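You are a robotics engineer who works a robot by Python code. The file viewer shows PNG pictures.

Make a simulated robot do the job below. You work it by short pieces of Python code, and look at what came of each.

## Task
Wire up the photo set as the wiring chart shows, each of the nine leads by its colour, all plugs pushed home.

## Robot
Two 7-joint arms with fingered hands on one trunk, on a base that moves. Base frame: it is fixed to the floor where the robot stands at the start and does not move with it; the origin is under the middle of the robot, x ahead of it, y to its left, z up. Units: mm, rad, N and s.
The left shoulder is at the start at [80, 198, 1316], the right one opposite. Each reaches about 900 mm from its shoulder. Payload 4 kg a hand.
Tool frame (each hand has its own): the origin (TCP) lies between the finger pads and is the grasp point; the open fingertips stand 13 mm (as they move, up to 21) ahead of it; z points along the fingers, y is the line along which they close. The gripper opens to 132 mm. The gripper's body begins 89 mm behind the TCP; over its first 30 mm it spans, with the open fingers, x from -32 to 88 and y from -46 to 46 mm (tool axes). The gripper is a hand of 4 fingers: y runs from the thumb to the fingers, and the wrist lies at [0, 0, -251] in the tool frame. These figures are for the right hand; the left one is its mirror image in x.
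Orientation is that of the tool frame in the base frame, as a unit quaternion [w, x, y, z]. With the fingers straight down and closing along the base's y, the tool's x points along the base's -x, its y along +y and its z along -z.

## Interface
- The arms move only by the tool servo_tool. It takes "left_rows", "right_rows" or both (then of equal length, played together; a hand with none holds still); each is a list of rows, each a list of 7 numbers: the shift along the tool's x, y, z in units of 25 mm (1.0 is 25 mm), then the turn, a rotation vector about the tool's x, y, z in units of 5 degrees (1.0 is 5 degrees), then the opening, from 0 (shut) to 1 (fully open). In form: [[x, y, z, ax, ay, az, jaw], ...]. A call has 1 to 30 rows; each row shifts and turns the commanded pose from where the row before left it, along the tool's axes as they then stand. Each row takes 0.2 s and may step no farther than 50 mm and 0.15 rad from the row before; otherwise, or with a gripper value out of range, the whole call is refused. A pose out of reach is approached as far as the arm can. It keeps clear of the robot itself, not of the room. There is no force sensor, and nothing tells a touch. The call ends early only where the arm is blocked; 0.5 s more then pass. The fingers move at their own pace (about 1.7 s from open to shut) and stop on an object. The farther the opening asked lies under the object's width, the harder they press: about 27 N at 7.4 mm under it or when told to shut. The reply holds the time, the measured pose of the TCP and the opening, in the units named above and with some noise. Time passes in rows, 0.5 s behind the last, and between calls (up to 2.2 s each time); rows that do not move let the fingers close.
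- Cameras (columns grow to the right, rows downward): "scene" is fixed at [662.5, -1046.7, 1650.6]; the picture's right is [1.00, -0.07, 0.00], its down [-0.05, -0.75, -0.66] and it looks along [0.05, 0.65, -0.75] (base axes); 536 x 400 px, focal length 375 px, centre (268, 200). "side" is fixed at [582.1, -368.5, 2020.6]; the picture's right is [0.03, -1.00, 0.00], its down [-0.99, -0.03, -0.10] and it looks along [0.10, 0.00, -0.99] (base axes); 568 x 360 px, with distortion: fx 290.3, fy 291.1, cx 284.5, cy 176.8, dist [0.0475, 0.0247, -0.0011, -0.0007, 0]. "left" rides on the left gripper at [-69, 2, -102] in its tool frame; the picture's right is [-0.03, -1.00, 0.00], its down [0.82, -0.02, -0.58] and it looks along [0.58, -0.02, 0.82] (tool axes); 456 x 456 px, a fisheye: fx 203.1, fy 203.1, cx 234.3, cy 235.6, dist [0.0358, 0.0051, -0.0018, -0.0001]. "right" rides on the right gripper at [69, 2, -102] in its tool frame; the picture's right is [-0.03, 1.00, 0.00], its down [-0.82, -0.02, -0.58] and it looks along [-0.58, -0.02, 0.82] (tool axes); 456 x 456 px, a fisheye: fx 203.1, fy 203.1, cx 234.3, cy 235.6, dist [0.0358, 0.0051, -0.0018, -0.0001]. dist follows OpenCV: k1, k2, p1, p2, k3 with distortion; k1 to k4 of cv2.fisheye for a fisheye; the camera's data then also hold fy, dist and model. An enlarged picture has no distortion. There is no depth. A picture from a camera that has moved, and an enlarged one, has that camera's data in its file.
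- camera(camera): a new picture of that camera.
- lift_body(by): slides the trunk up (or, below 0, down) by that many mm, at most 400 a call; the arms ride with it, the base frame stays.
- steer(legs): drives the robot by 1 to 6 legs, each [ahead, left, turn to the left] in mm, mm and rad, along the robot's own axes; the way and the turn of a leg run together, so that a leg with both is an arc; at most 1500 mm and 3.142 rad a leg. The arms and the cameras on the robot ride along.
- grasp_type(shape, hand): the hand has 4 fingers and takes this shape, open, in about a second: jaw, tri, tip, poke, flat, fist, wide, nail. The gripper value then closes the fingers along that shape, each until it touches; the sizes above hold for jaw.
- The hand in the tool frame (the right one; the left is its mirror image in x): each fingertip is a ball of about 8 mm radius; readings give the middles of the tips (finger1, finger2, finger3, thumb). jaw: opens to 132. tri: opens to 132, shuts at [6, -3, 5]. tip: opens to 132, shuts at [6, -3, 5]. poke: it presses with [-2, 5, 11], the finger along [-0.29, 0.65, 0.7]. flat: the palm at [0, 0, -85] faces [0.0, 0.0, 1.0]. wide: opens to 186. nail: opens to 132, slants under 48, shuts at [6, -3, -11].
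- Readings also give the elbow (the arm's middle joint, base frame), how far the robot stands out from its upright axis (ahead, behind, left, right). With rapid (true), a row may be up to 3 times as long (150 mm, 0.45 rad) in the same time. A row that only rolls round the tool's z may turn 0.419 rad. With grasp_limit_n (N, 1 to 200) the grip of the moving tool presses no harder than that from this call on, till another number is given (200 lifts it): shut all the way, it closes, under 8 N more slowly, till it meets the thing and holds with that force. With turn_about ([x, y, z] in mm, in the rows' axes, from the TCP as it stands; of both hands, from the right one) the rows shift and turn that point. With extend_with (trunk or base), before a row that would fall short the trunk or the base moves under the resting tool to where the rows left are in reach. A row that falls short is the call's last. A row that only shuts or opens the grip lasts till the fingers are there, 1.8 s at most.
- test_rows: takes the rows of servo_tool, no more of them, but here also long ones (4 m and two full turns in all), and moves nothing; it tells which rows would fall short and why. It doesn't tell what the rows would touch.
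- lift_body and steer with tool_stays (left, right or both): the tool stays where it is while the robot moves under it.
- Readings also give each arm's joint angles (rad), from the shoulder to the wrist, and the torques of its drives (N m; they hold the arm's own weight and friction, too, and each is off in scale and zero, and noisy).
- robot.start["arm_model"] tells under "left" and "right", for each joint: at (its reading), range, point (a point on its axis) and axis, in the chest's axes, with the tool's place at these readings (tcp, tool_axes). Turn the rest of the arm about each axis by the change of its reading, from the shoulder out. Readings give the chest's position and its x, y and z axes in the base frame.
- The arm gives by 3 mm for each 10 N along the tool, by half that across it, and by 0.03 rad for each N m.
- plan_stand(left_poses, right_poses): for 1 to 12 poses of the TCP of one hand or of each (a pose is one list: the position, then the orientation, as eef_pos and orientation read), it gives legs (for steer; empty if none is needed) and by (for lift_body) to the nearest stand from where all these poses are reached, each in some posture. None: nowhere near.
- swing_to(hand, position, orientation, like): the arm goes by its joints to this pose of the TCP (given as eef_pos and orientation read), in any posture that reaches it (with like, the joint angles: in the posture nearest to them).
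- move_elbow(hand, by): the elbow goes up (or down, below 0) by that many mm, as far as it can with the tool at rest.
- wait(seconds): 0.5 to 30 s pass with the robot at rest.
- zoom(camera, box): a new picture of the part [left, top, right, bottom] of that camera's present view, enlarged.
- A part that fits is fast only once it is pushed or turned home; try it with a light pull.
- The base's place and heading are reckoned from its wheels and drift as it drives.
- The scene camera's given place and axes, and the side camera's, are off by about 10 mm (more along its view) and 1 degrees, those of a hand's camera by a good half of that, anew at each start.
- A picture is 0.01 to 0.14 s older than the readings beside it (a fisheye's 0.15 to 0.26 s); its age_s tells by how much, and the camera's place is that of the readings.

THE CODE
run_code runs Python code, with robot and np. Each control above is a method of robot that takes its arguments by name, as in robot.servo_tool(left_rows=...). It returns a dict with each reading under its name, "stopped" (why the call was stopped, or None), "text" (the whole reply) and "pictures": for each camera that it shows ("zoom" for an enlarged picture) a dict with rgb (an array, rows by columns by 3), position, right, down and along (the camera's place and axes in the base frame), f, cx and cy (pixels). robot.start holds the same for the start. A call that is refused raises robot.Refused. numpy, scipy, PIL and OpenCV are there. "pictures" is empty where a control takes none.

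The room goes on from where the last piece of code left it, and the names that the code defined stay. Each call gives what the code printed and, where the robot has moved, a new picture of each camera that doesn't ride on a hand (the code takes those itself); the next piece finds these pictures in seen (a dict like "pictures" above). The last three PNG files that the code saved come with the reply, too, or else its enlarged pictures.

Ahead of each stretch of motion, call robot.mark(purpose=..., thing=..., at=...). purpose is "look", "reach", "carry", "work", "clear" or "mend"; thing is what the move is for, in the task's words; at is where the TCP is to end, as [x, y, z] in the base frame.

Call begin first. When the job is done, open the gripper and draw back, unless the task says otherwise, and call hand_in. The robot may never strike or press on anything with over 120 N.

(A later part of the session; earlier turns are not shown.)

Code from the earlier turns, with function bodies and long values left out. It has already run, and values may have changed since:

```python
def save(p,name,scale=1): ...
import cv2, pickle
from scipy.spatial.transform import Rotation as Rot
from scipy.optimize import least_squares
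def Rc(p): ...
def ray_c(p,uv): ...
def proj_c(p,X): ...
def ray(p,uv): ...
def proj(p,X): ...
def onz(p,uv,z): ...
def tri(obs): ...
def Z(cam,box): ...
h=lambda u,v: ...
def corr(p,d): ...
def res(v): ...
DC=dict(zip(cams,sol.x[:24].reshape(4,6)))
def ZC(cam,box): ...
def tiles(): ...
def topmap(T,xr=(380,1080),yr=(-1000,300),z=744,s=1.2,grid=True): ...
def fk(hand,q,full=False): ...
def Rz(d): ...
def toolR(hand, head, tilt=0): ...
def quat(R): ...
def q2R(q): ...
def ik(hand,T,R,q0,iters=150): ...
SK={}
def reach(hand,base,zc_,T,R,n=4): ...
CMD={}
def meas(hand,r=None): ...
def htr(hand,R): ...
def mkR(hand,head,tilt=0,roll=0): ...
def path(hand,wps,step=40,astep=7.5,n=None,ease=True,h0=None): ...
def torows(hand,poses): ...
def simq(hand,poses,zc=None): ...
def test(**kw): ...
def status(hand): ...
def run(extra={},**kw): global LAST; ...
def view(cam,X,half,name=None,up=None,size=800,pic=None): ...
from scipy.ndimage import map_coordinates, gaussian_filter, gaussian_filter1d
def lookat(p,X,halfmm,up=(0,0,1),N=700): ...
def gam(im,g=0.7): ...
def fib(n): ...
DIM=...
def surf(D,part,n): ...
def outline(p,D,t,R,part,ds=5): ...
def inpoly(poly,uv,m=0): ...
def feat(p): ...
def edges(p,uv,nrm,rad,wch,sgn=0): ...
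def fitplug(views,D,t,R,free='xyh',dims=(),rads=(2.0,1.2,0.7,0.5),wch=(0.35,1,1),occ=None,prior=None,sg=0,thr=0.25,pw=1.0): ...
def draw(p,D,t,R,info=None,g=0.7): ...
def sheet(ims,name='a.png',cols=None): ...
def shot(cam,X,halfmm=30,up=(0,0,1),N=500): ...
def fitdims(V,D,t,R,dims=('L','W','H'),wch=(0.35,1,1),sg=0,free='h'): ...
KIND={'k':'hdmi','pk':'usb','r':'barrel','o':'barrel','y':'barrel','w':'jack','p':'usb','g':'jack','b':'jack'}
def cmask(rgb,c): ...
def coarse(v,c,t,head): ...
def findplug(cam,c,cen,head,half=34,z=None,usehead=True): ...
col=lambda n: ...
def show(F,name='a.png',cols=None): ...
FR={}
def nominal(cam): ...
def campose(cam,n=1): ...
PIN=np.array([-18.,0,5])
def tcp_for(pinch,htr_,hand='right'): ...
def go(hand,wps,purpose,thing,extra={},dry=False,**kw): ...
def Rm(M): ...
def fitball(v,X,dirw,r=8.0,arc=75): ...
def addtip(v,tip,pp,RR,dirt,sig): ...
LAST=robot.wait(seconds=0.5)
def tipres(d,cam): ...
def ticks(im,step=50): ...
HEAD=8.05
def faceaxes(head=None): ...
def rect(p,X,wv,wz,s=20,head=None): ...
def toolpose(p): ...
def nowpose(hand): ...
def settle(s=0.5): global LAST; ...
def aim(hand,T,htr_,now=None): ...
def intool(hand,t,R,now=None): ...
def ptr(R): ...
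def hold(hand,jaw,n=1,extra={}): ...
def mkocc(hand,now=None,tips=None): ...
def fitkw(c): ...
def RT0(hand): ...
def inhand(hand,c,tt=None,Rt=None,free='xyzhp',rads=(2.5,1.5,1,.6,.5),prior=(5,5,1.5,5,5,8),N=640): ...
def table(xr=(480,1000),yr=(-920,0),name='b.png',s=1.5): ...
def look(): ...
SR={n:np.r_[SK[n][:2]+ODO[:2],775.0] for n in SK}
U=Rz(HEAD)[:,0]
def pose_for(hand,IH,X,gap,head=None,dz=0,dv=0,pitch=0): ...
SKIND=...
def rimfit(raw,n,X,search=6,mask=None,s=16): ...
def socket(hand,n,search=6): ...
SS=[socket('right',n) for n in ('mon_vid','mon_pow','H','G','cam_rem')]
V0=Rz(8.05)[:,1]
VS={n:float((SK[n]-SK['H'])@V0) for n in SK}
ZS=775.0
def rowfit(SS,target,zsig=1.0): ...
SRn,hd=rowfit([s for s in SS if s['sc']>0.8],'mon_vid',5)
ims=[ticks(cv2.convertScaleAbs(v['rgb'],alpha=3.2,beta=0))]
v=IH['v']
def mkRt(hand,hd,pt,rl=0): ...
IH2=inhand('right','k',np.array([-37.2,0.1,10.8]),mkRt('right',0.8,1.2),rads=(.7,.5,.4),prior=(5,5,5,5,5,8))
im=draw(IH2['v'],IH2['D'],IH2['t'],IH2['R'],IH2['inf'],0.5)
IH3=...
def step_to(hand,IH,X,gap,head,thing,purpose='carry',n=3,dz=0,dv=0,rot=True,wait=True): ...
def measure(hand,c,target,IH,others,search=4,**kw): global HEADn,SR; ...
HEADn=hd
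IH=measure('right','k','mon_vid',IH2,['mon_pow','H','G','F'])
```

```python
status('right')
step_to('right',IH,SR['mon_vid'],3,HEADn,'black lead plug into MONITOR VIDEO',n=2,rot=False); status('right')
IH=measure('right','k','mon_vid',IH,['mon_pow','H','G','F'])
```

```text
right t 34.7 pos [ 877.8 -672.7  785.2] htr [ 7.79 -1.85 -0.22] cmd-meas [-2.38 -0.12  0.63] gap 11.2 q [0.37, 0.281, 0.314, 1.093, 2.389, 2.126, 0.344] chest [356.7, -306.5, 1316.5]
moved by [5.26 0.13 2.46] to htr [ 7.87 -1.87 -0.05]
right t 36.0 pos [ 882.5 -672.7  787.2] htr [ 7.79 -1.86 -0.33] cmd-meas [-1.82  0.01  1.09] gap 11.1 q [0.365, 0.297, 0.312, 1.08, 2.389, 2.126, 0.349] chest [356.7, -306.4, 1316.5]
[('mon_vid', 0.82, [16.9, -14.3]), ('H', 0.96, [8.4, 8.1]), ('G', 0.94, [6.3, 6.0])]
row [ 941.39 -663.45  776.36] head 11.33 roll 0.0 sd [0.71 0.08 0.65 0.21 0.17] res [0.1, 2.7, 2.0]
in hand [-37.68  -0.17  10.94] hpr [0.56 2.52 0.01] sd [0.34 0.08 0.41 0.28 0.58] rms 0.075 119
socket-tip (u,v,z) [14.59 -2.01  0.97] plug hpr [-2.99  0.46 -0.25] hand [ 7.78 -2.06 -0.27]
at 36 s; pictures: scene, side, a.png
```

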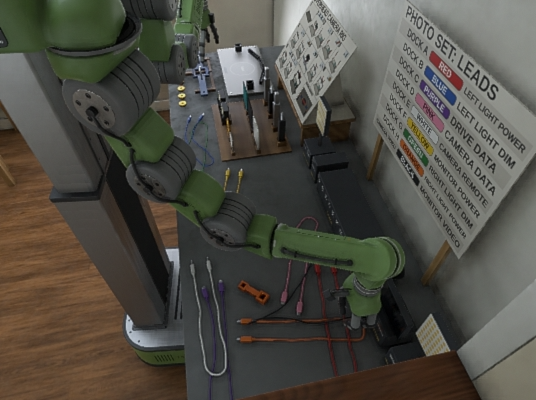

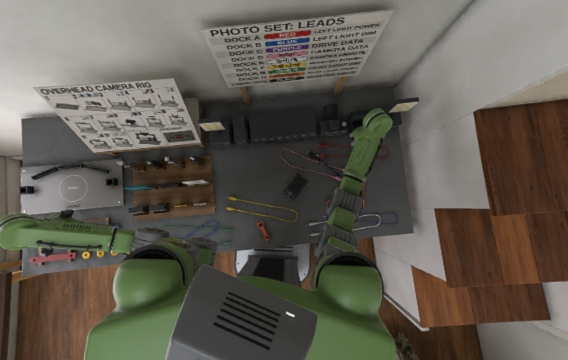

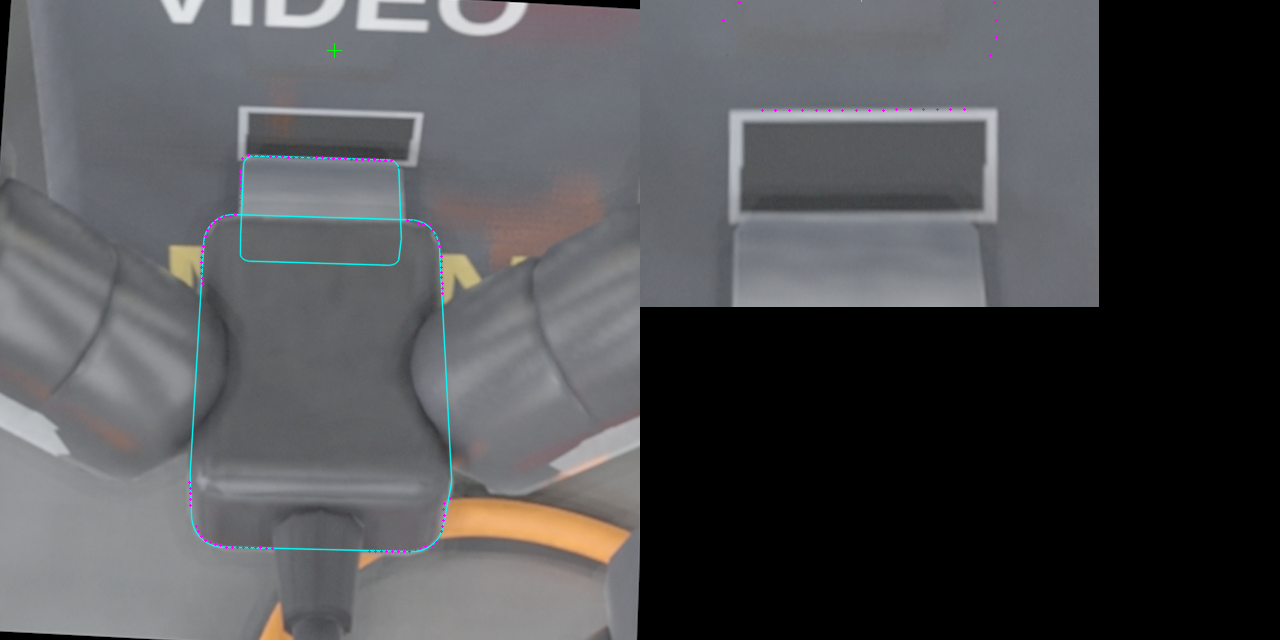

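```python
RIMO={'hdmi':(16.55,7.0),'barrel':(8.0,8.0),'jack':(6.0,6.0),'usb':(10.9,5.1)}
def rimfix(raw,n,X,hide=None,s=16,search=2.5):
    k=SKIND[n]; w,hh=RIMO[k]; im=rect(raw,X,w/2+2.5+search,hh/2+2.5+search,s); c0=(np.array(im.shape[1::-1])-1)/2; u,v,w_=faceaxes()
    if k in('barrel','jack'):
        an=np.linspace(0,2*np.pi,60,endpoint=False); nr=np.c_[np.cos(an),np.sin(an)]; un=nr*.5
    else:
        q=np.linspace(-.42,.42,20); q2=np.linspace(-.35,.35,10)
        un=np.r_[np.c_[q,q*0+.5],np.c_[q,q*0-.5],np.c_[q2*0+.5,q2],np.c_[q2*0-.5,q2]]; nr=np.r_[[[0,1]]*20,[[0,-1]]*20,[[1,0]]*10,[[-1,0]]*10]
    G=cv2.GaussianBlur(cv2.cvtColor(im,cv2.COLOR_RGB2GRAY).astype(np.float32),(0,0),0.12*s); B=un*[w*s,hh*s]
    def vis(c):
        if hide is None: return np.ones(len(B),bool)
        P=(c+B-c0)/s; return ~hide(X-P[:,:1]*v-P[:,1:]*w_)
    smp=lambda Q:map_coordinates(G,[Q[...,1],Q[...,0]],order=1,mode='nearest')
    keep=vis(c0)&(un[:,1]<(0.15 if hide is not None else 1)); g=np.arange(-search*s,search*s+1,2.); C=np.stack(np.meshgrid(g,g),-1).reshape(-1,2)+c0
    Q=C[:,None]+B[keep][None]; sc=(smp(Q-nr[keep]*.4*s)-0.5*smp(Q+nr[keep]*.5*s)-0.5*smp(Q-nr[keep]*1.4*s)).mean(1); c=C[np.argmax(sc)]
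    for it in range(3):
        P=c+B; o=np.arange(-.5*s,.6*s,.5); Vv_=smp(P[:,None]+o[None,:,None]*nr[:,None]); dv=np.maximum(0,-np.gradient(Vv_,axis=1))**3
        off=(dv*o).sum(1)/(dv.sum(1)+1e-9); wt=dv.max(1)**(1/3); ok=vis(c)&(wt>0.4*np.median(wt[keep])); E=P+off[:,None]*nr
        c=least_squares(lambda y:((y+B-E)*nr).sum(1)[ok],c,loss='cauchy',f_scale=0.08*s).x
    out=gam(im,0.5)
    for e in E[ok]: cv2.circle(out,(int(round(e[0])),int(round(e[1]))),1,(255,0,255),-1)
    cv2.drawMarker(out,(int(c[0]),int(c[1])),(0,255,255),0,10)
    return X-(c[0]-c0[0])/s*v-(c[1]-c0[1])/s*w_,out
def measure(hand,c,target,IH,others,search=4,near=False,upd=True,**kw):
    global SR,HEADn
    I=inhand(hand,c,IH['tt'],IH['Rt'],**(dict(rads=(1.2,.7,.5,.4),prior=(5,5,2,5,5,8))|kw)); SS=[]
    for n in [target]+list(others):
        try:
            s=socket(hand,n,search)
            if n==target and near:
                raw=corr(s['raw'],DC[hand]); O=[outline(raw,I['D'],I['t'],I['R'],k)[4] for k in (0,1)]; m=0.6*raw['f']/150
                X,im=rimfix(raw,n,SR[n],lambda W:inpoly(O[0],proj(raw,W),m)|inpoly(O[1],proj(raw,W),m))
                s.update(X=X,im=im,sc=1,d=(X-s['o'])/np.linalg.norm(X-s['o']))
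            if s['sc']>0.75 or (n==target and s['sc']>0.5): SS.append(s)
        except Exception as e: print(n,'failed',type(e).__name__)
    print([(s['n'],round(s['sc'],2),s['sz'].round(2).tolist()) for s in SS])
    SRn,hn=rowfit(SS,target)
    if abs(hn-HEADn)<1.2 and upd: SR.update(SRn); HEADn=hn
    else: print('NOT UPDATED')
    tip=I['t']+I['R'][:,0]*I['D']['l']; I['off']=(SR[target]-tip)@Rz(HEADn); print('socket-tip (u,v,z)',I['off'],'plug hpr',ptr(I['R'])-[HEADn,0,0],'hand',htr(hand,I['now'][1]))
    im=draw(I['v'],I['D'],I['t'],I['R'],I['inf'],0.5); u=proj(I['v'],SR[target])[0]; cv2.drawMarker(im,(int(u[0]),int(u[1])),(0,255,0),0,14)
    sheet([im]+[s['im'] for s in SS[:1]],'a.png'); I['SS']=SS; return I
HEADn=8.48; HEAD=8.45; e=Rz(HEADn)[:,1]
SR={n:np.array([931.4,-664.6,775.4])+e*(VS[n]-VS['mon_vid']) for n in VS}
IH=measure('right','k','mon_vid',IH,['H','G'],near=True)
```

```text
in hand [-37.58  -0.14  10.79] hpr [0.53 2.54 0.01] sd [0.33 0.08 0.4  0.27 0.57] rms 0.074 120
[('mon_vid', 1, [16.69, 6.86]), ('H', 0.97, [8.29, 8.13]), ('G', 0.94, [6.2, 5.97])]
row [ 930.84 -664.5   775.6 ] head 8.5 roll 0.1 sd [0.61 0.08 0.63 0.17 0.16] res [0.0, 0.1, 0.2]
socket-tip (u,v,z) [ 4.17 -0.79  0.05] plug hpr [-0.18  0.48 -0.25] hand [ 7.78 -2.06 -0.27]
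at 36 s; pictures: a.png
```

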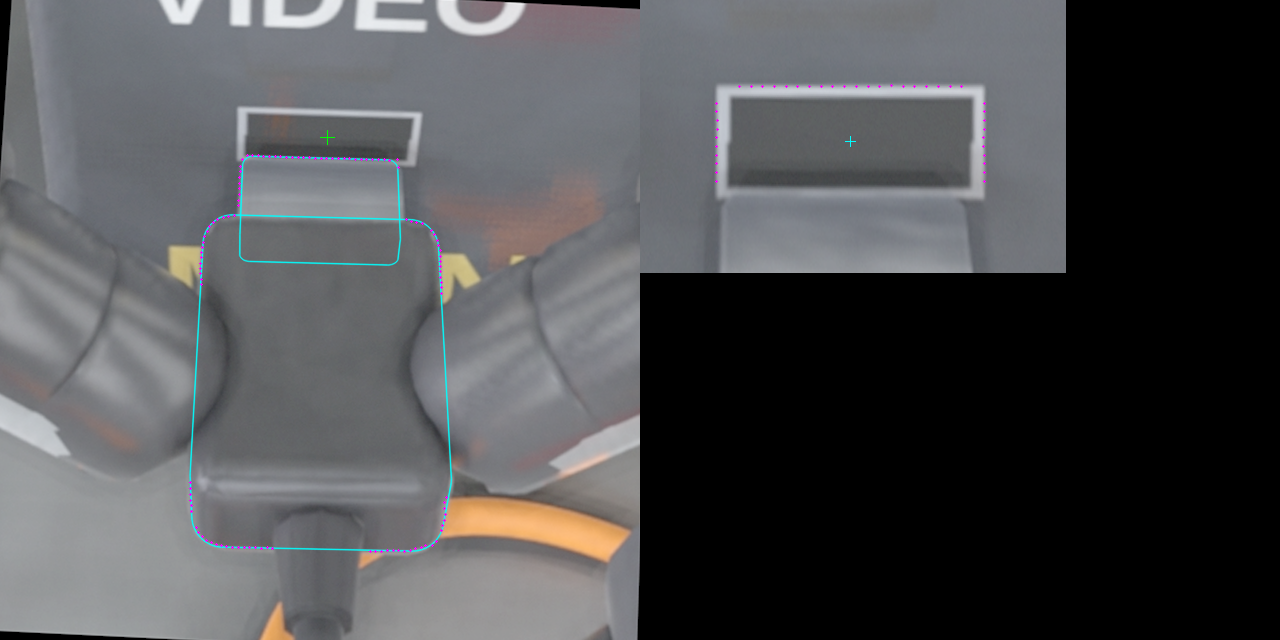

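```python
def nudge(hand,steps,purpose,thing,jaw=None,wait=True,extra={}):
    """steps: cumulative offsets (u,v,z) from the present commanded pose"""
    p,R,j=CMD[hand]; M=Rz(HEADn); P=[(p+M@np.array(s[:3],float),R,(s[3] if len(s)>3 else j if jaw is None else jaw)) for s in steps]
    robot.mark(purpose=purpose,thing=thing,at=[float(x) for x in P[-1][0]]); ok=run(extra,**{hand:P})
    if wait: settle()
    status(hand); print('torq',LAST[hand+'_joint torques'],'tips',LAST[hand+'_fingertips']); return ok
print(LAST['right_joint torques'])
nudge('right',[(2,-.7,0),(4,-.7,0),(6,-.7,0),(8,-.7,0)],'work','black lead plug into MONITOR VIDEO')
def peek(hand,target,name='b.png',half=24):
    v=shot(hand,SR[target]-Rz(HEADn)[:,0]*12,half,U,N=800); sheet([gam(v['rgb'],0.5)],name); return v
IH=measure('right','k','mon_vid',IH,['H','G'],near=True,upd=False); peek('right','mon_vid')
```

```text
[-1.64, 13.99, 10.16, 4.67, -0.09, 0.42, -0.07]
right t 37.9 pos [ 889.4 -669.5  786.8] htr [ 7.68 -1.97 -0.33] cmd-meas [-0.71 -2.7   1.49] gap 11.1 q [0.356, 0.328, 0.295, 1.052, 2.4, 2.108, 0.368] chest [356.5, -306.6, 1316.5]
torq [-1.38, 15.35, 11.54, 5.27, 0.33, 0.29, -0.06] tips [[18.0, 13.8, 5.2], [-17.8, 15.1, 5.0], [-18.2, -15.0, 5.7], [18.4, -14.3, 5.0]]
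in hand [-36.87  -0.5   11.74] hpr [-0.23 -1.91  0.01] sd [0.4  0.08 0.43 0.25 0.56] rms 0.09 115
[('mon_vid', 1, [16.55, 6.84]), ('H', 0.96, [8.33, 8.14]), ('G', 0.93, [6.16, 5.91])]
row [ 931.48 -664.28  775.61] head 8.69 roll 0.08 sd [0.57 0.07 0.62 0.16 0.16] res [0.0, 0.1, 0.1]
NOT UPDATED
socket-tip (u,v,z) [-2.91 -0.44  1.44] plug hpr [-0.93 -4.06 -0.4 ] hand [ 7.81 -2.15 -0.4 ]
at 38 s; pictures: scene, side, a.png, b.png
```

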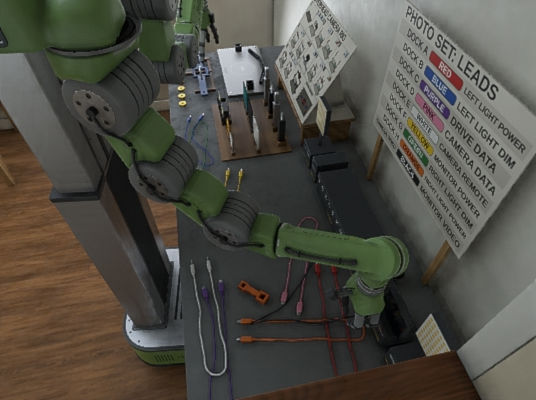

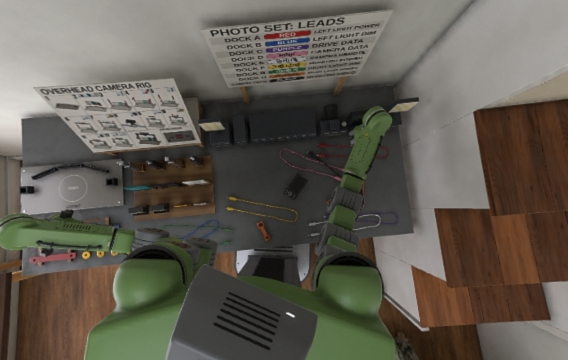

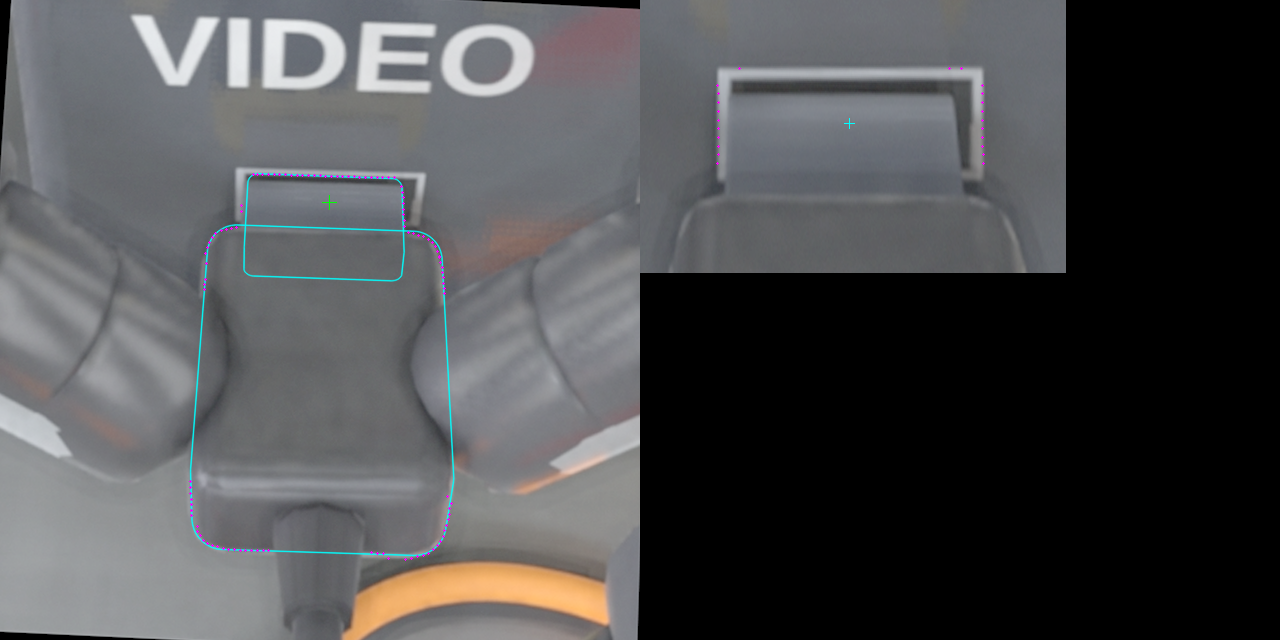

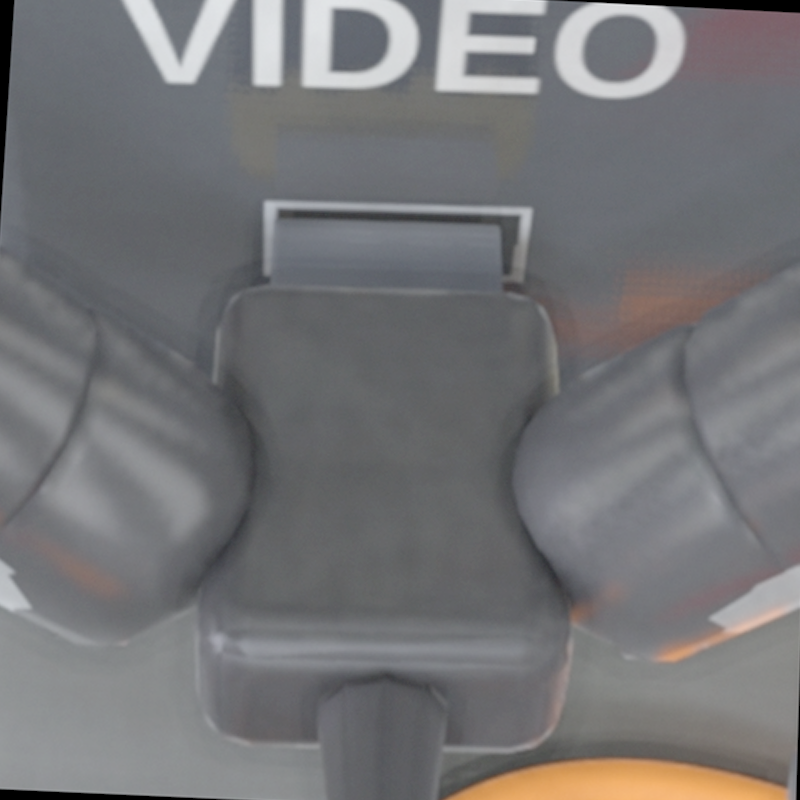

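```python
nudge('right',[(2,-.5,0),(4,-.5,0),(6,-.5,0),(7.5,-.5,0)],'work','black lead plug into MONITOR VIDEO')
IH=measure('right','k','mon_vid',IH,['H','G'],near=True,upd=False,pw=0); peek('right','mon_vid')
```

```text
right t 39.4 pos [ 894.  -669.6  787. ] htr [ 7.56 -2.31 -0.19] cmd-meas [ 2.19 -1.98  1.29] gap 11.1 q [0.353, 0.356, 0.281, 1.025, 2.405, 2.096, 0.379] chest [355.4, -305.7, 1316.7]
torq [-2.51, 19.52, 15.1, 6.47, 1.02, -0.57, -0.01] tips [[18.0, 13.8, 5.2], [-17.8, 15.1, 5.0], [-18.2, -15.0, 5.7], [18.4, -14.3, 5.0]]
Traceback (most recent call last):
  File "code44", line 3, in <module>
    IH=measure('right','k','mon_vid',IH,['H','G'],near=True,upd=False,pw=0); peek('right','mon_vid')
  File "code42", line 27, in measure
    I=inhand(hand,c,IH['tt'],IH['Rt'],**(dict(rads=(1.2,.7,.5,.4),prior=(5,5,2,5,5,8))|kw)); SS=[]
TypeError: inhand() got an unexpected keyword argument 'pw'
at 39 s; pictures: scene, side
```

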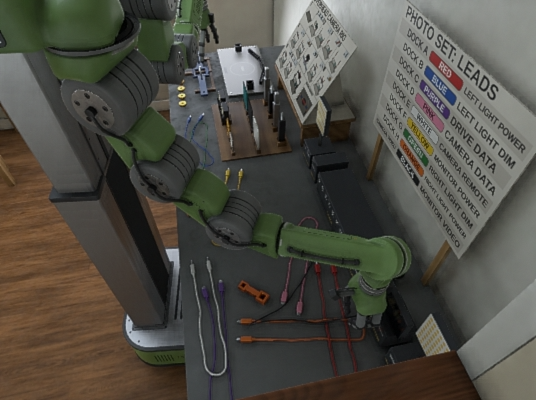

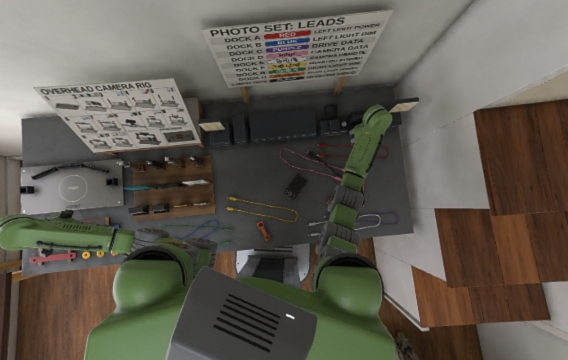

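```python
def inhand(hand,c,tt=None,Rt=None,free='xyzhp',rads=(2.5,1.5,1,.6,.5),prior=(5,5,1.5,5,5,8),N=640,pw=1.0):
    now=nowpose(hand); p_,Q_=now; D=DIM[KIND[c]]; s=1 if hand=='right' else -1
    tt=np.array([-35.*s,0,14.5-D['H']/2]) if tt is None else tt; Rt=RT0(hand) if Rt is None else Rt
    t0,R0=p_+Q_@tt,Q_@Rt
    v=shot(hand,t0+R0@[-8,0,0],27,R0[:,0],N=N)
    t,R,D,inf=fitplug([v],D,t0,R0,free,rads=rads,occ=mkocc(hand,now),prior=prior,pw=pw,**fitkw(c))
    tt,Rt=intool(hand,t,R,now); print('in hand',tt,'hpr',ptr(RT0(hand)@Rt),'sd',inf['sd'],'rms',round(inf['rms'],3),inf['n'])
    return dict(v=v,t=t,R=R,D=D,inf=inf,tt=tt,Rt=Rt,now=now)
IH=measure('right','k','mon_vid',IH,['H','G'],near=True,upd=False,pw=0); peek('right','mon_vid')
def force(hand,tq0,r=None):
    r=r or LAST; q=np.array(r[hand+'_joint angles']); t,R_,P,A=fk(hand,q,True); t=t+R_@(PIN*([1,1,1] if hand=='right' else [-1,1,1]))
    Jv=np.cross(A,t-P)/1000; d=np.array(r[hand+'_joint torques'])-tq0; w=np.array([1,1,1,2,3,3,0.])
    F=np.linalg.lstsq(Jv*w[:,None],d*w,rcond=None)[0]; return (np.array(r['chest axes']).T@F)@Rz(HEADn)
print(force('right',np.array([-1.64,13.99,10.16,4.67,-0.09,0.42,-0.07])))
```

```text
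in hand [-37.47  -0.17  13.35] hpr [ 0.21 -1.61  0.02] sd [0.48 0.1  0.42 0.31 1.32] rms 0.067 113
[('mon_vid', 1, [17.12, -10.59]), ('H', 0.96, [8.38, 8.22]), ('G', 0.91, [6.14, 5.93])]
row [ 930.95 -664.87  775.78] head 8.62 roll 0.11 sd [0.56 0.07 0.64 0.16 0.17] res [0.0, 0.1, 0.3]
NOT UPDATED
socket-tip (u,v,z) [-6.76  0.52  3.22] plug hpr [-0.63 -3.91 -0.12] hand [ 7.66 -2.3  -0.15]
[10.   -1.2   0.02]
at 39 s; pictures: a.png, b.png
```

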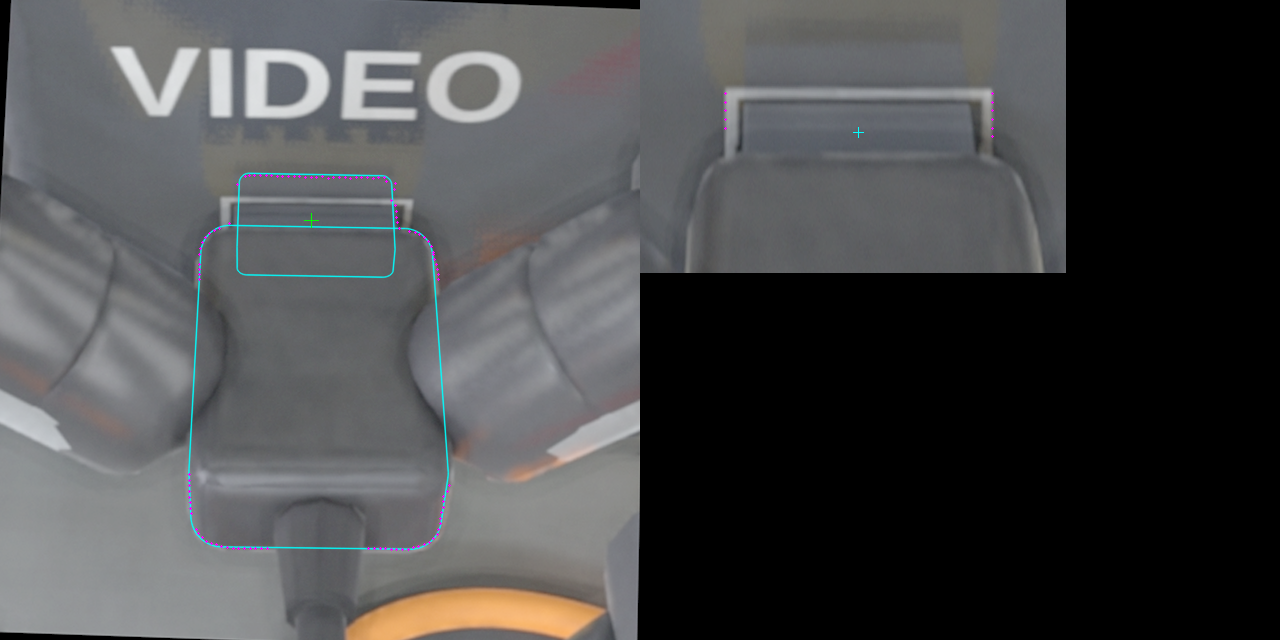

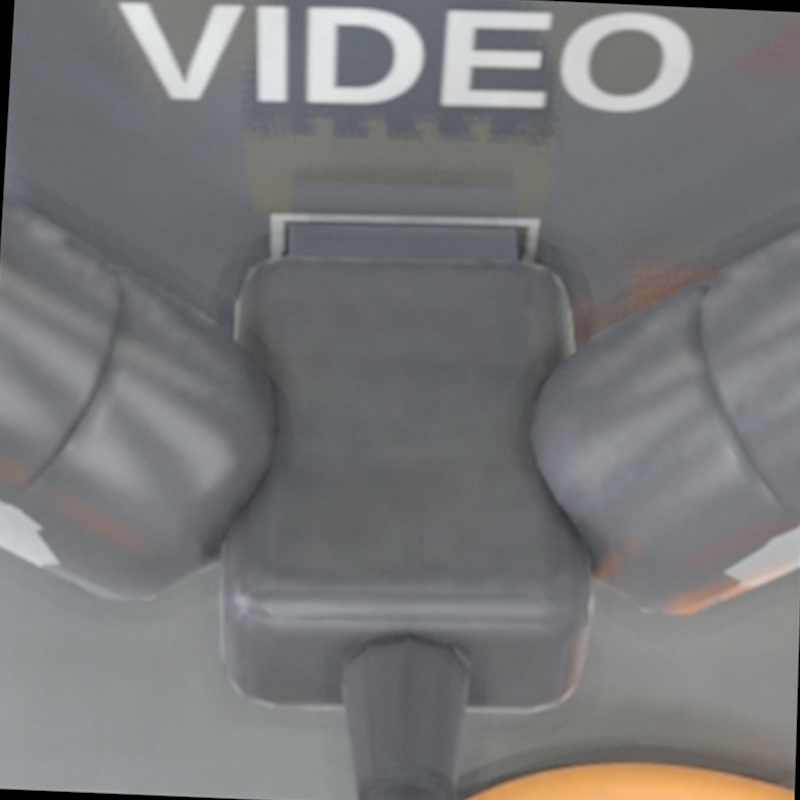

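```python
TQ0=np.array([-1.64,13.99,10.16,4.67,-0.09,0.42,-0.07])
nudge('right',[(1.5,0,0),(3,0,0),(4.5,0,0)],'work','black lead plug into MONITOR VIDEO'); print(force('right',TQ0))
v=peek('right','mon_vid'); raw=corr(v['raw'],DC['right']); sheet([ticks(gam(rect(raw,SR['mon_vid'],14,12,25),0.5))],'a.png')
```

```text
right t 40.8 pos [ 897.8 -670.3  786.9] htr [ 7.56 -2.19 -0.2 ] cmd-meas [ 2.84 -0.62  1.39] gap 11.1 q [0.349, 0.377, 0.271, 1.007, 2.412, 2.084, 0.391] chest [355.6, -305.8, 1316.7]
torq [-2.4, 18.93, 14.48, 7.03, 1.08, -0.61, -0.05] tips [[18.0, 13.8, 5.2], [-17.8, 15.1, 5.0], [-18.2, -15.0, 5.7], [18.4, -14.3, 5.0]]
[ 9.85 -1.07  0.31]
at 41 s; pictures: scene, side, b.png, a.png
```

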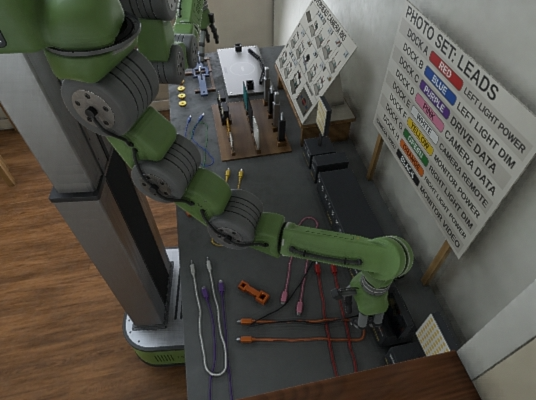

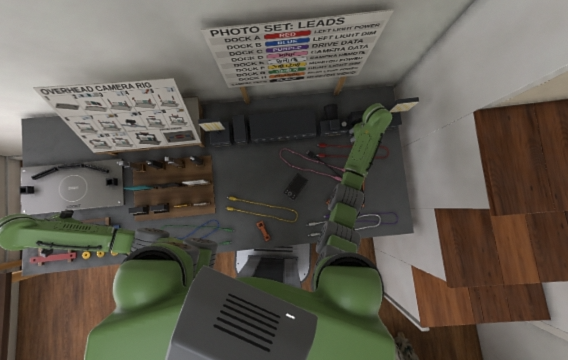

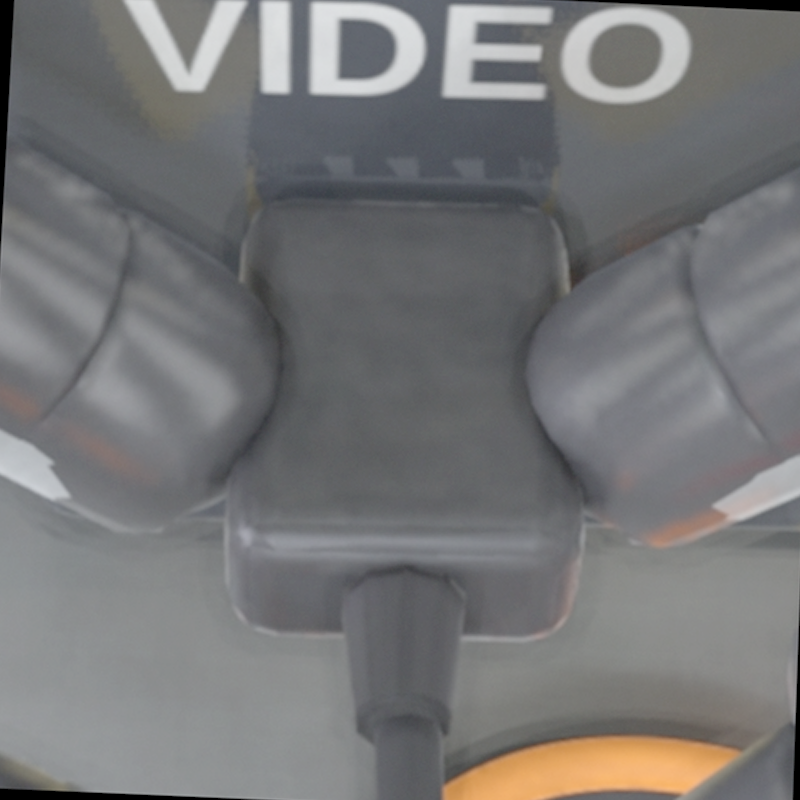

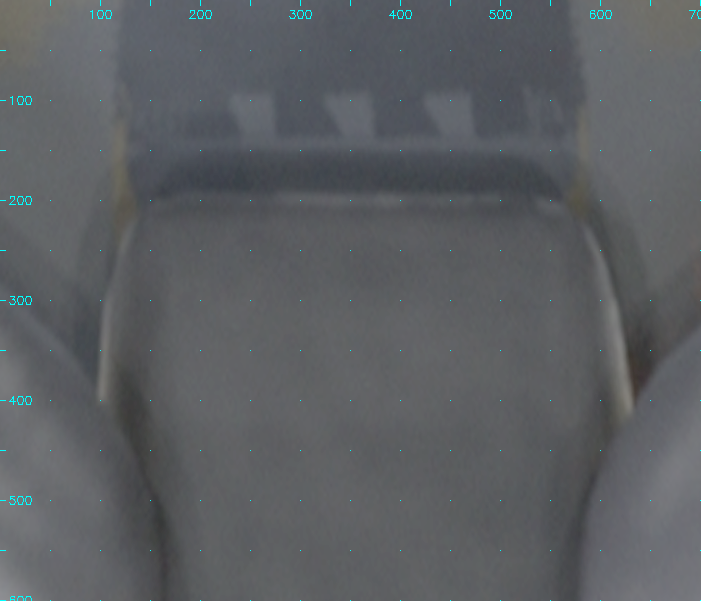

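```python
def faceshot(hand,n,wv=22,wz=16,s=14):
    v=shot(hand,SR[n]+[0,0,3],26,U,N=16); return gam(rect(corr(v['raw'],DC[hand]),SR[n]+[0,0,5],wv,wz,s),0.5)
f0=faceshot('right','mon_vid')
nudge('right',[(1.8,0,0)],'work','black lead plug into MONITOR VIDEO'); print(force('right',TQ0)); f1=faceshot('right','mon_vid')
nudge('right',[(-3,0,0),(-6.5,0,0)],'work','black lead plug, light pull'); print(force('right',TQ0)); f2=faceshot('right','mon_vid')
sheet([ticks(f) for f in (f0,f1,f2)],'a.png')
```

```text
right t 41.7 pos [ 898.1 -670.2  787.1] htr [ 7.56 -2.42 -0.18] cmd-meas [ 4.32 -0.45  1.19] gap 11.1 q [0.347, 0.38, 0.269, 1.004, 2.412, 2.084, 0.393] chest [355.2, -306.1, 1316.7]
torq [-4.2, 20.18, 14.46, 7.68, 1.48, -0.51, -0.08] tips [[18.0, 13.8, 5.2], [-18.1, 14.5, 4.9], [-18.2, -15.0, 5.7], [18.4, -14.3, 5.0]]
[12.05  0.26  0.76]
right t 42.9 pos [ 898.1 -669.9  787. ] htr [ 7.67 -2.1  -0.43] cmd-meas [-2.11 -1.71  1.29] gap 11.1 q [0.351, 0.358, 0.281, 1.025, 2.409, 2.091, 0.382] chest [357.5, -305.8, 1316.9]
torq [-1.34, 14.65, 12.11, 4.61, 0.3, 0.5, -0.16] tips [[18.0, 13.8, 5.2], [-18.1, 14.5, 4.9], [-18.2, -15.0, 5.7], [18.4, -14.3, 5.0]]
[0.62 0.67 1.11]
at 43 s; pictures: scene, side, a.png
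```

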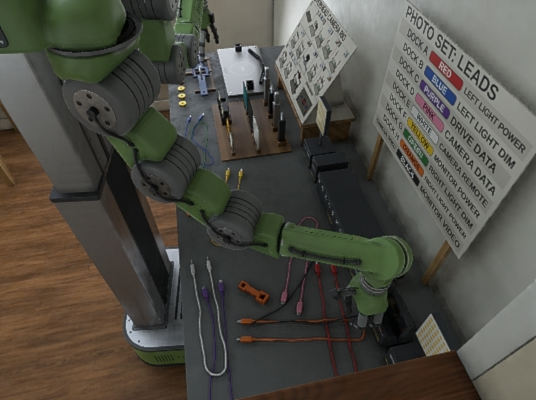

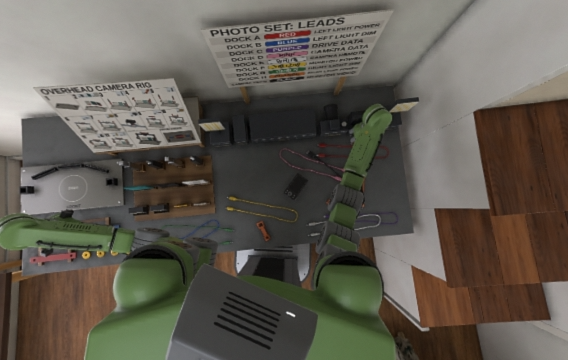

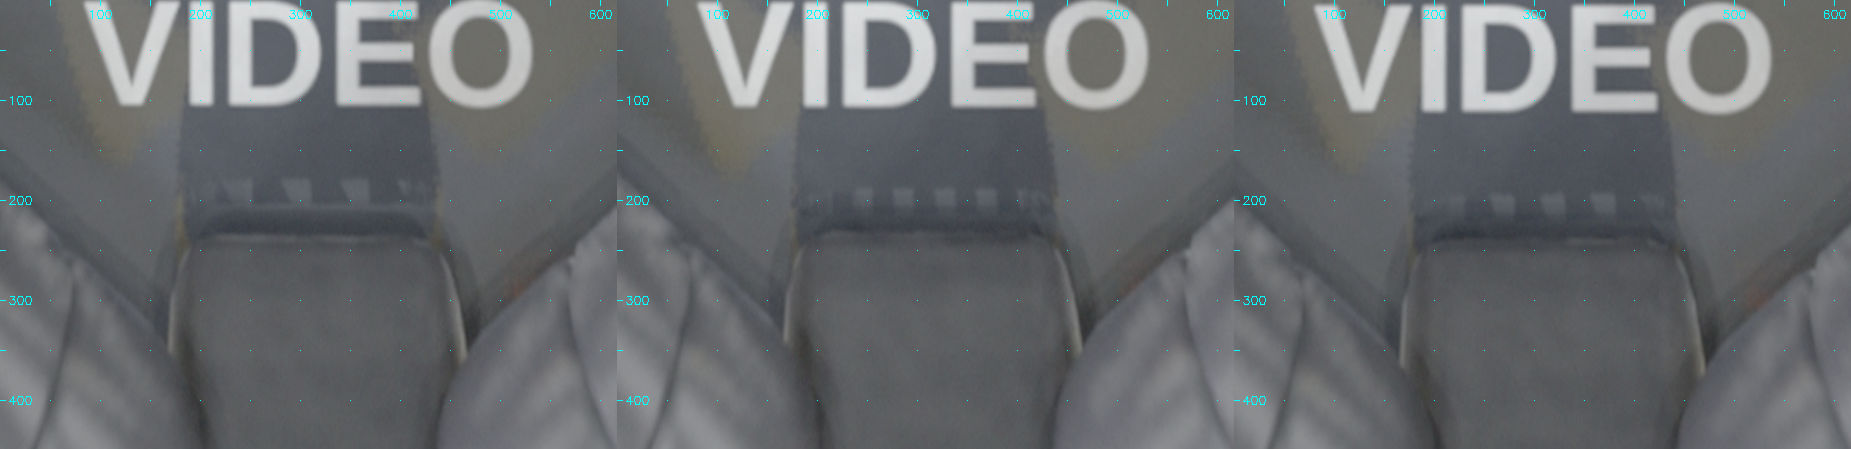

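```python
nudge('right',[(4,0,0),(7.5,0,0),(10.5,0,0)],'work','black lead plug into MONITOR VIDEO'); print(force('right',TQ0)); f3=faceshot('right','mon_vid')
nudge('right',[(-4,0,0),(-9,0,0),(-12.5,0,0)],'work','black lead plug, light pull'); print(force('right',TQ0)); f4=faceshot('right','mon_vid')
sheet([ticks(f) for f in (f1,f3,f4)],'a.png')
```

```text
right t 44.2 pos [ 900.7 -670.4  784.9] htr [ 7.56 -2.65 -0.17] cmd-meas [5.67 0.34 3.39] gap 11.2 q [0.346, 0.398, 0.258, 0.986, 2.417, 2.073, 0.401] chest [352.0, -307.2, 1316.6]
torq [-6.14, 23.37, 16.6, 8.44, 2.37, -1.2, 0.03] tips [[18.0, 13.8, 5.2], [-18.1, 14.5, 4.9], [-18.2, -15.0, 5.7], [18.4, -14.3, 5.0]]
[20.25  0.1  -1.89]
right t 45.7 pos [ 896.6 -669.8  787.1] htr [ 7.79 -1.97 -0.21] cmd-meas [-2.59 -2.11  1.19] gap 11.1 q [0.353, 0.353, 0.283, 1.031, 2.412, 2.089, 0.382] chest [357.8, -307.0, 1316.7]
torq [0.54, 12.98, 9.89, 4.31, -0.38, 0.85, -0.09] tips [[18.0, 13.8, 5.2], [-18.1, 14.5, 4.9], [-18.2, -15.0, 5.7], [18.4, -14.3, 5.0]]
[-4.97  0.23  2.81]
at 46 s; pictures: scene, side, a.png
```

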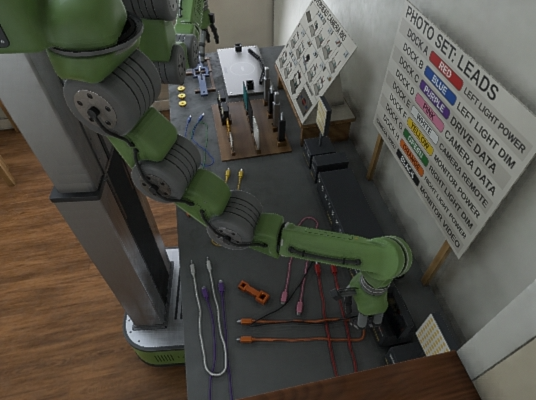

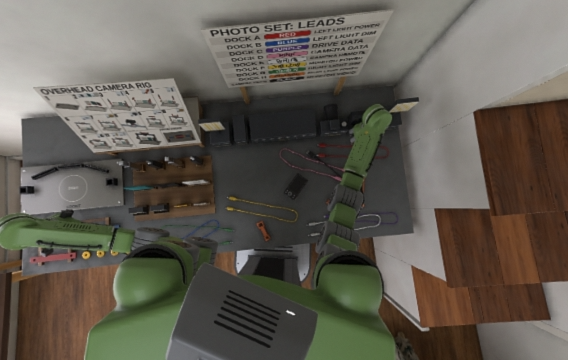

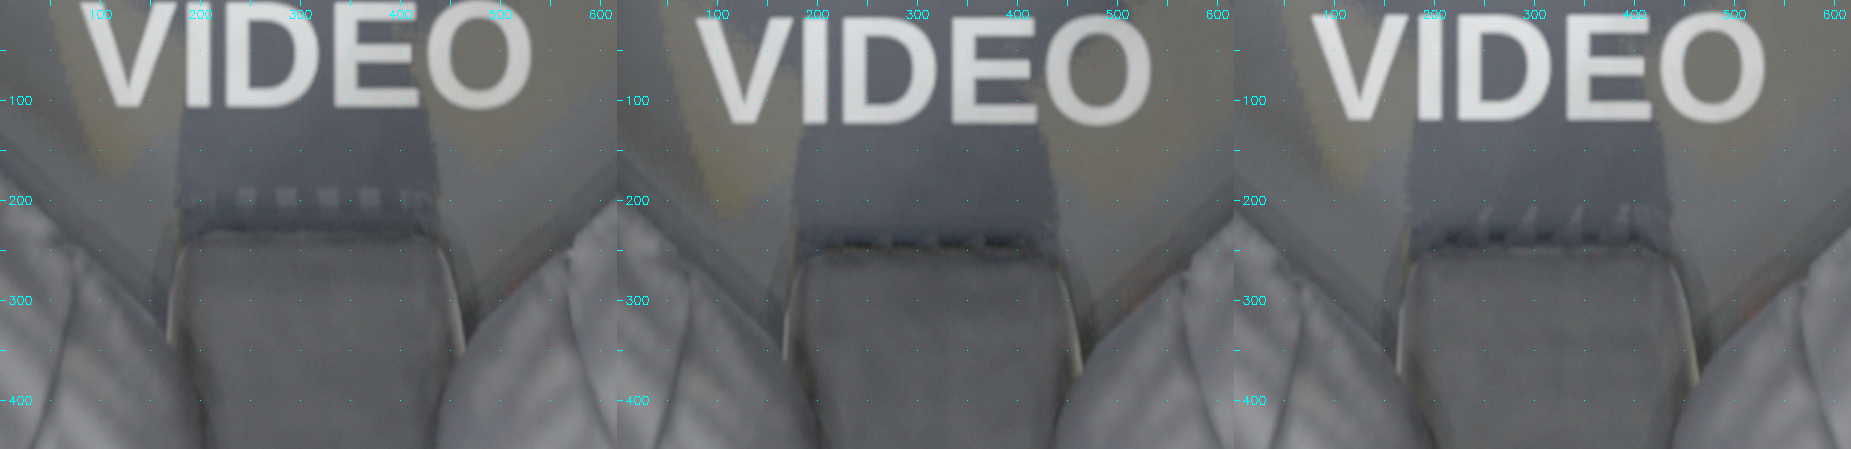

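```python
def shifted(p,d):
    q=dict(p); q['position']=np.array(p['position'])+d; return q
# map -> robot frame, from the socket row
def setodo():
    global ODOR,ODOT
    ns=[n for n in SK]; A=np.array([SK[n][:2] for n in ns]); B=np.array([SR[n][:2] for n in ns]); a=A-A.mean(0); b=B-B.mean(0)
    th=np.degrees(np.arctan2((a[:,0]*b[:,1]-a[:,1]*b[:,0]).sum(),(a*b).sum())); ODOR=Rz(th); ODOT=np.r_[B.mean(0),0]-ODOR@np.r_[A.mean(0),0]; print('odo',th,B.mean(0)-A.mean(0))
setodo()
_corr=corr
def corr(p,d):
    q=_corr(p,d)
    if d is DC['side'] or d is DC['scene']:
        q['position']=ODOR@q['position']+ODOT
        for k in ('right','down','along'): q[k]=ODOR@q[k]
    return q
def local(cam,cen,half=70,s=6,z=744,marks=()):
    v=shot(cam,np.r_[cen[:2],z],half*1.45,(1,0,0),N=16); raw=corr(v['raw'],DC[cam])
    im=topmap([raw],(cen[0]-half,cen[0]+half),(cen[1]-half,cen[1]+half),z,s,grid=False)
    px=lambda X:(int((cen[1]+half-X[1])*s),int((cen[0]+half-X[0])*s))
    for x in range(int(np.ceil((cen[0]-half)/20))*20,int(cen[0]+half),20):
        cv2.putText(im,str(x),(2,px((x,0))[1]+4),0,0.4,(0,255,255),1)
        for y in range(int(np.ceil((cen[1]-half)/20))*20,int(cen[1]+half),20):
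            cv2.circle(im,px((x,y)),1,(0,255,255),-1); cv2.putText(im,str(y),(px((x,y))[0]-18,12),0,0.4,(0,255,255),1)
    for X,r_ in marks: cv2.circle(im,px(X),int(r_*s),(0,255,0),1,cv2.LINE_AA)
    return im
def feet(pinch,head,gap):
    M=Rz(head); return [(np.r_[pinch[:2],0]+M@[x,y*(gap/2+8),0],8) for x in (0,-36) for y in (-1,1)]
sheet([local('side',[815,-490],marks=feet([826.5,-470],60,26)),local('right',[815,-490],marks=feet([826.5,-470],60,26))],'a.png')
```

```text
odo 0.45028977603302417 [3.7  9.12]
at 46 s; pictures: a.png
```

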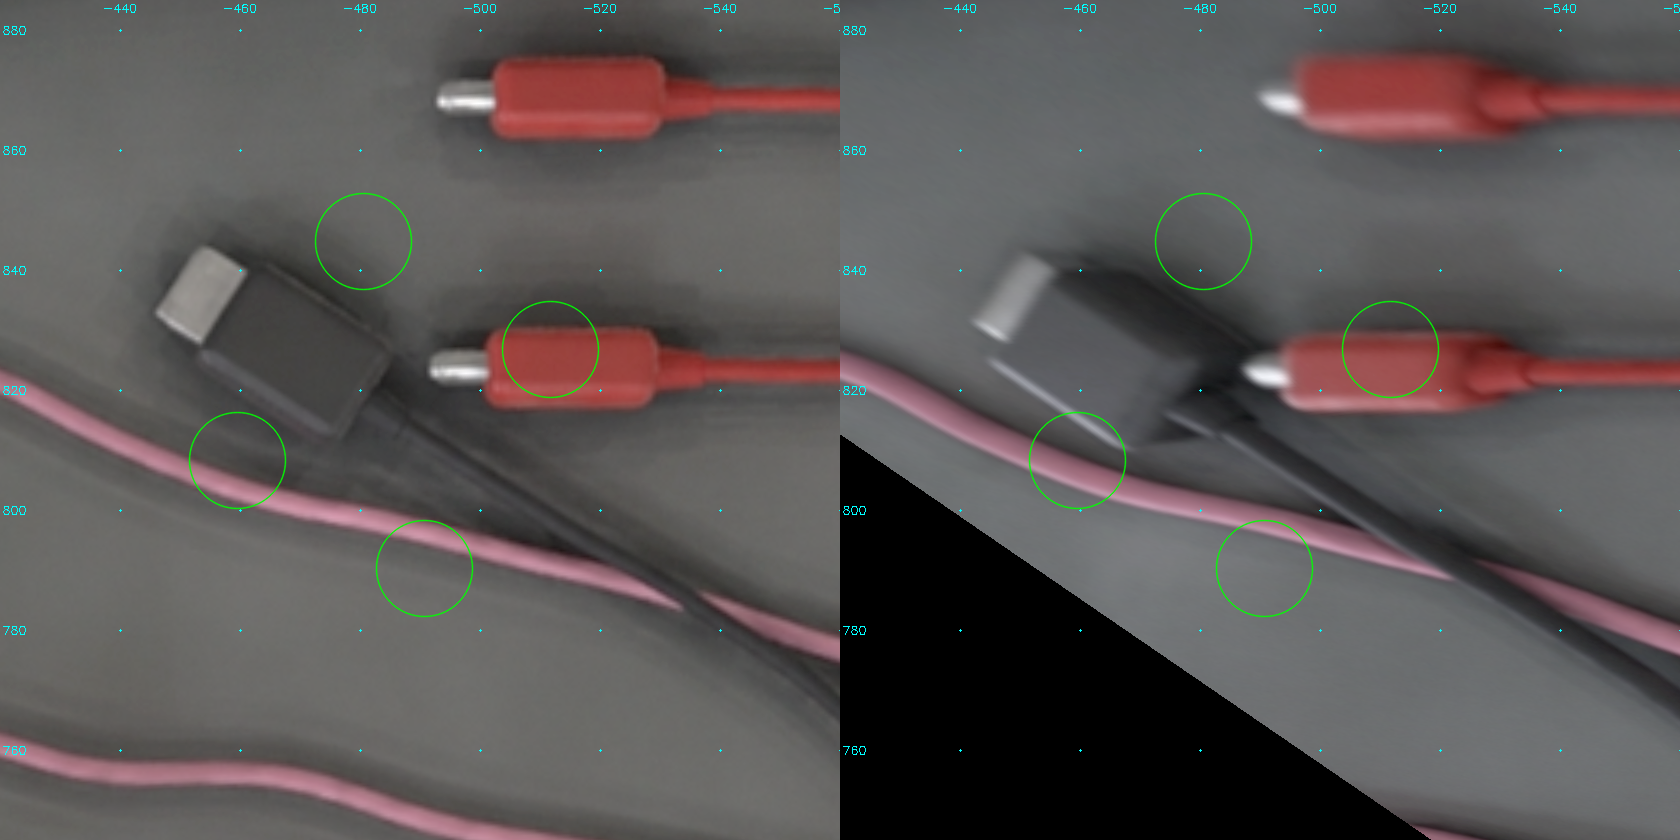

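```python
vs={}
for n,c0 in (('r1',[868.5,-516.5]),('r2',[823.5,-515])):
    f=findplug('right','r',c0,90); old=lookat(corr(FR[n]['v']['raw'],DC['right']),np.r_[c0,746],34,(0,1,0),520)
    t2,R2,_,inf2=fitplug([old],f['D'],f['t'],f['R'],'xyh',rads=(3,2,1,.6))
    X,e=tri([(f['v'],proj(f['v'],f['cen'])[0]),(old,proj(old,t2+R2@[-14,0,0])[0])]); print(n,f['cen'],t2+R2@[-14,0,0],X,e)
    t3,R3,_,inf3=fitplug([f['v']],f['D'],f['t'],f['R'],'xyzh',rads=(1,.6,.5)); print(' by size',t3+R3@[-14,0,0],inf3['sd']); vs[n]=f
f=findplug('right','pk',[761,-624],-106); t3,R3,D3,inf3=fitplug([f['v']],f['D'],f['t'],f['R'],'xyh',('H','L','W','r'),rads=(1,.6,.5)); print(D3,f['cen'])
show([vs['r1'],vs['r2'],dict(f,t=t3,R=R3,D=D3,inf=inf3)],'a.png')
t0=np.array([835,-456,745.5]); V=[shot(c,t0+Rz(60)@[-10,0,0],28,(0,0,1) if c=='right' else (1,0,0),N=560) for c in ('side','right','scene')]
sheet([draw(v,DIM['hdmi'],t0,Rz(58),g=0.5) for v in V],'b.png')
```

```text
r1 [ 868.3  -518.11  746.  ] [ 866.38 -518.86  746.  ] [ 867.25 -518.8   746.41] [0.9384012210764614, 0.9384012210764882]
 by size [ 868.76 -515.53  743.98] [0.76 0.14 0.62 0.25]
r2 [ 823.42 -515.78  746.  ] [ 821.13 -517.76  746.  ] [ 822.29 -517.31  747.14] [1.269659683585055, 1.269659683585216]
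 by size [ 823.33 -514.73  745.12] [0.76 0.09 0.63 0.26]
{'L': np.float64(28.260958496781065), 'W': np.float64(12.883275786627749), 'H': np.float64(9.845800434849604), 'r': np.float64(3.106898748917987), 'l': 6.7, 'a': 8.3, 'b': 2.6, 'rp': 0.5, 'rnd': 0} [ 760.3  -624.54  744.  ]
at 46 s; pictures: a.png, b.png
```

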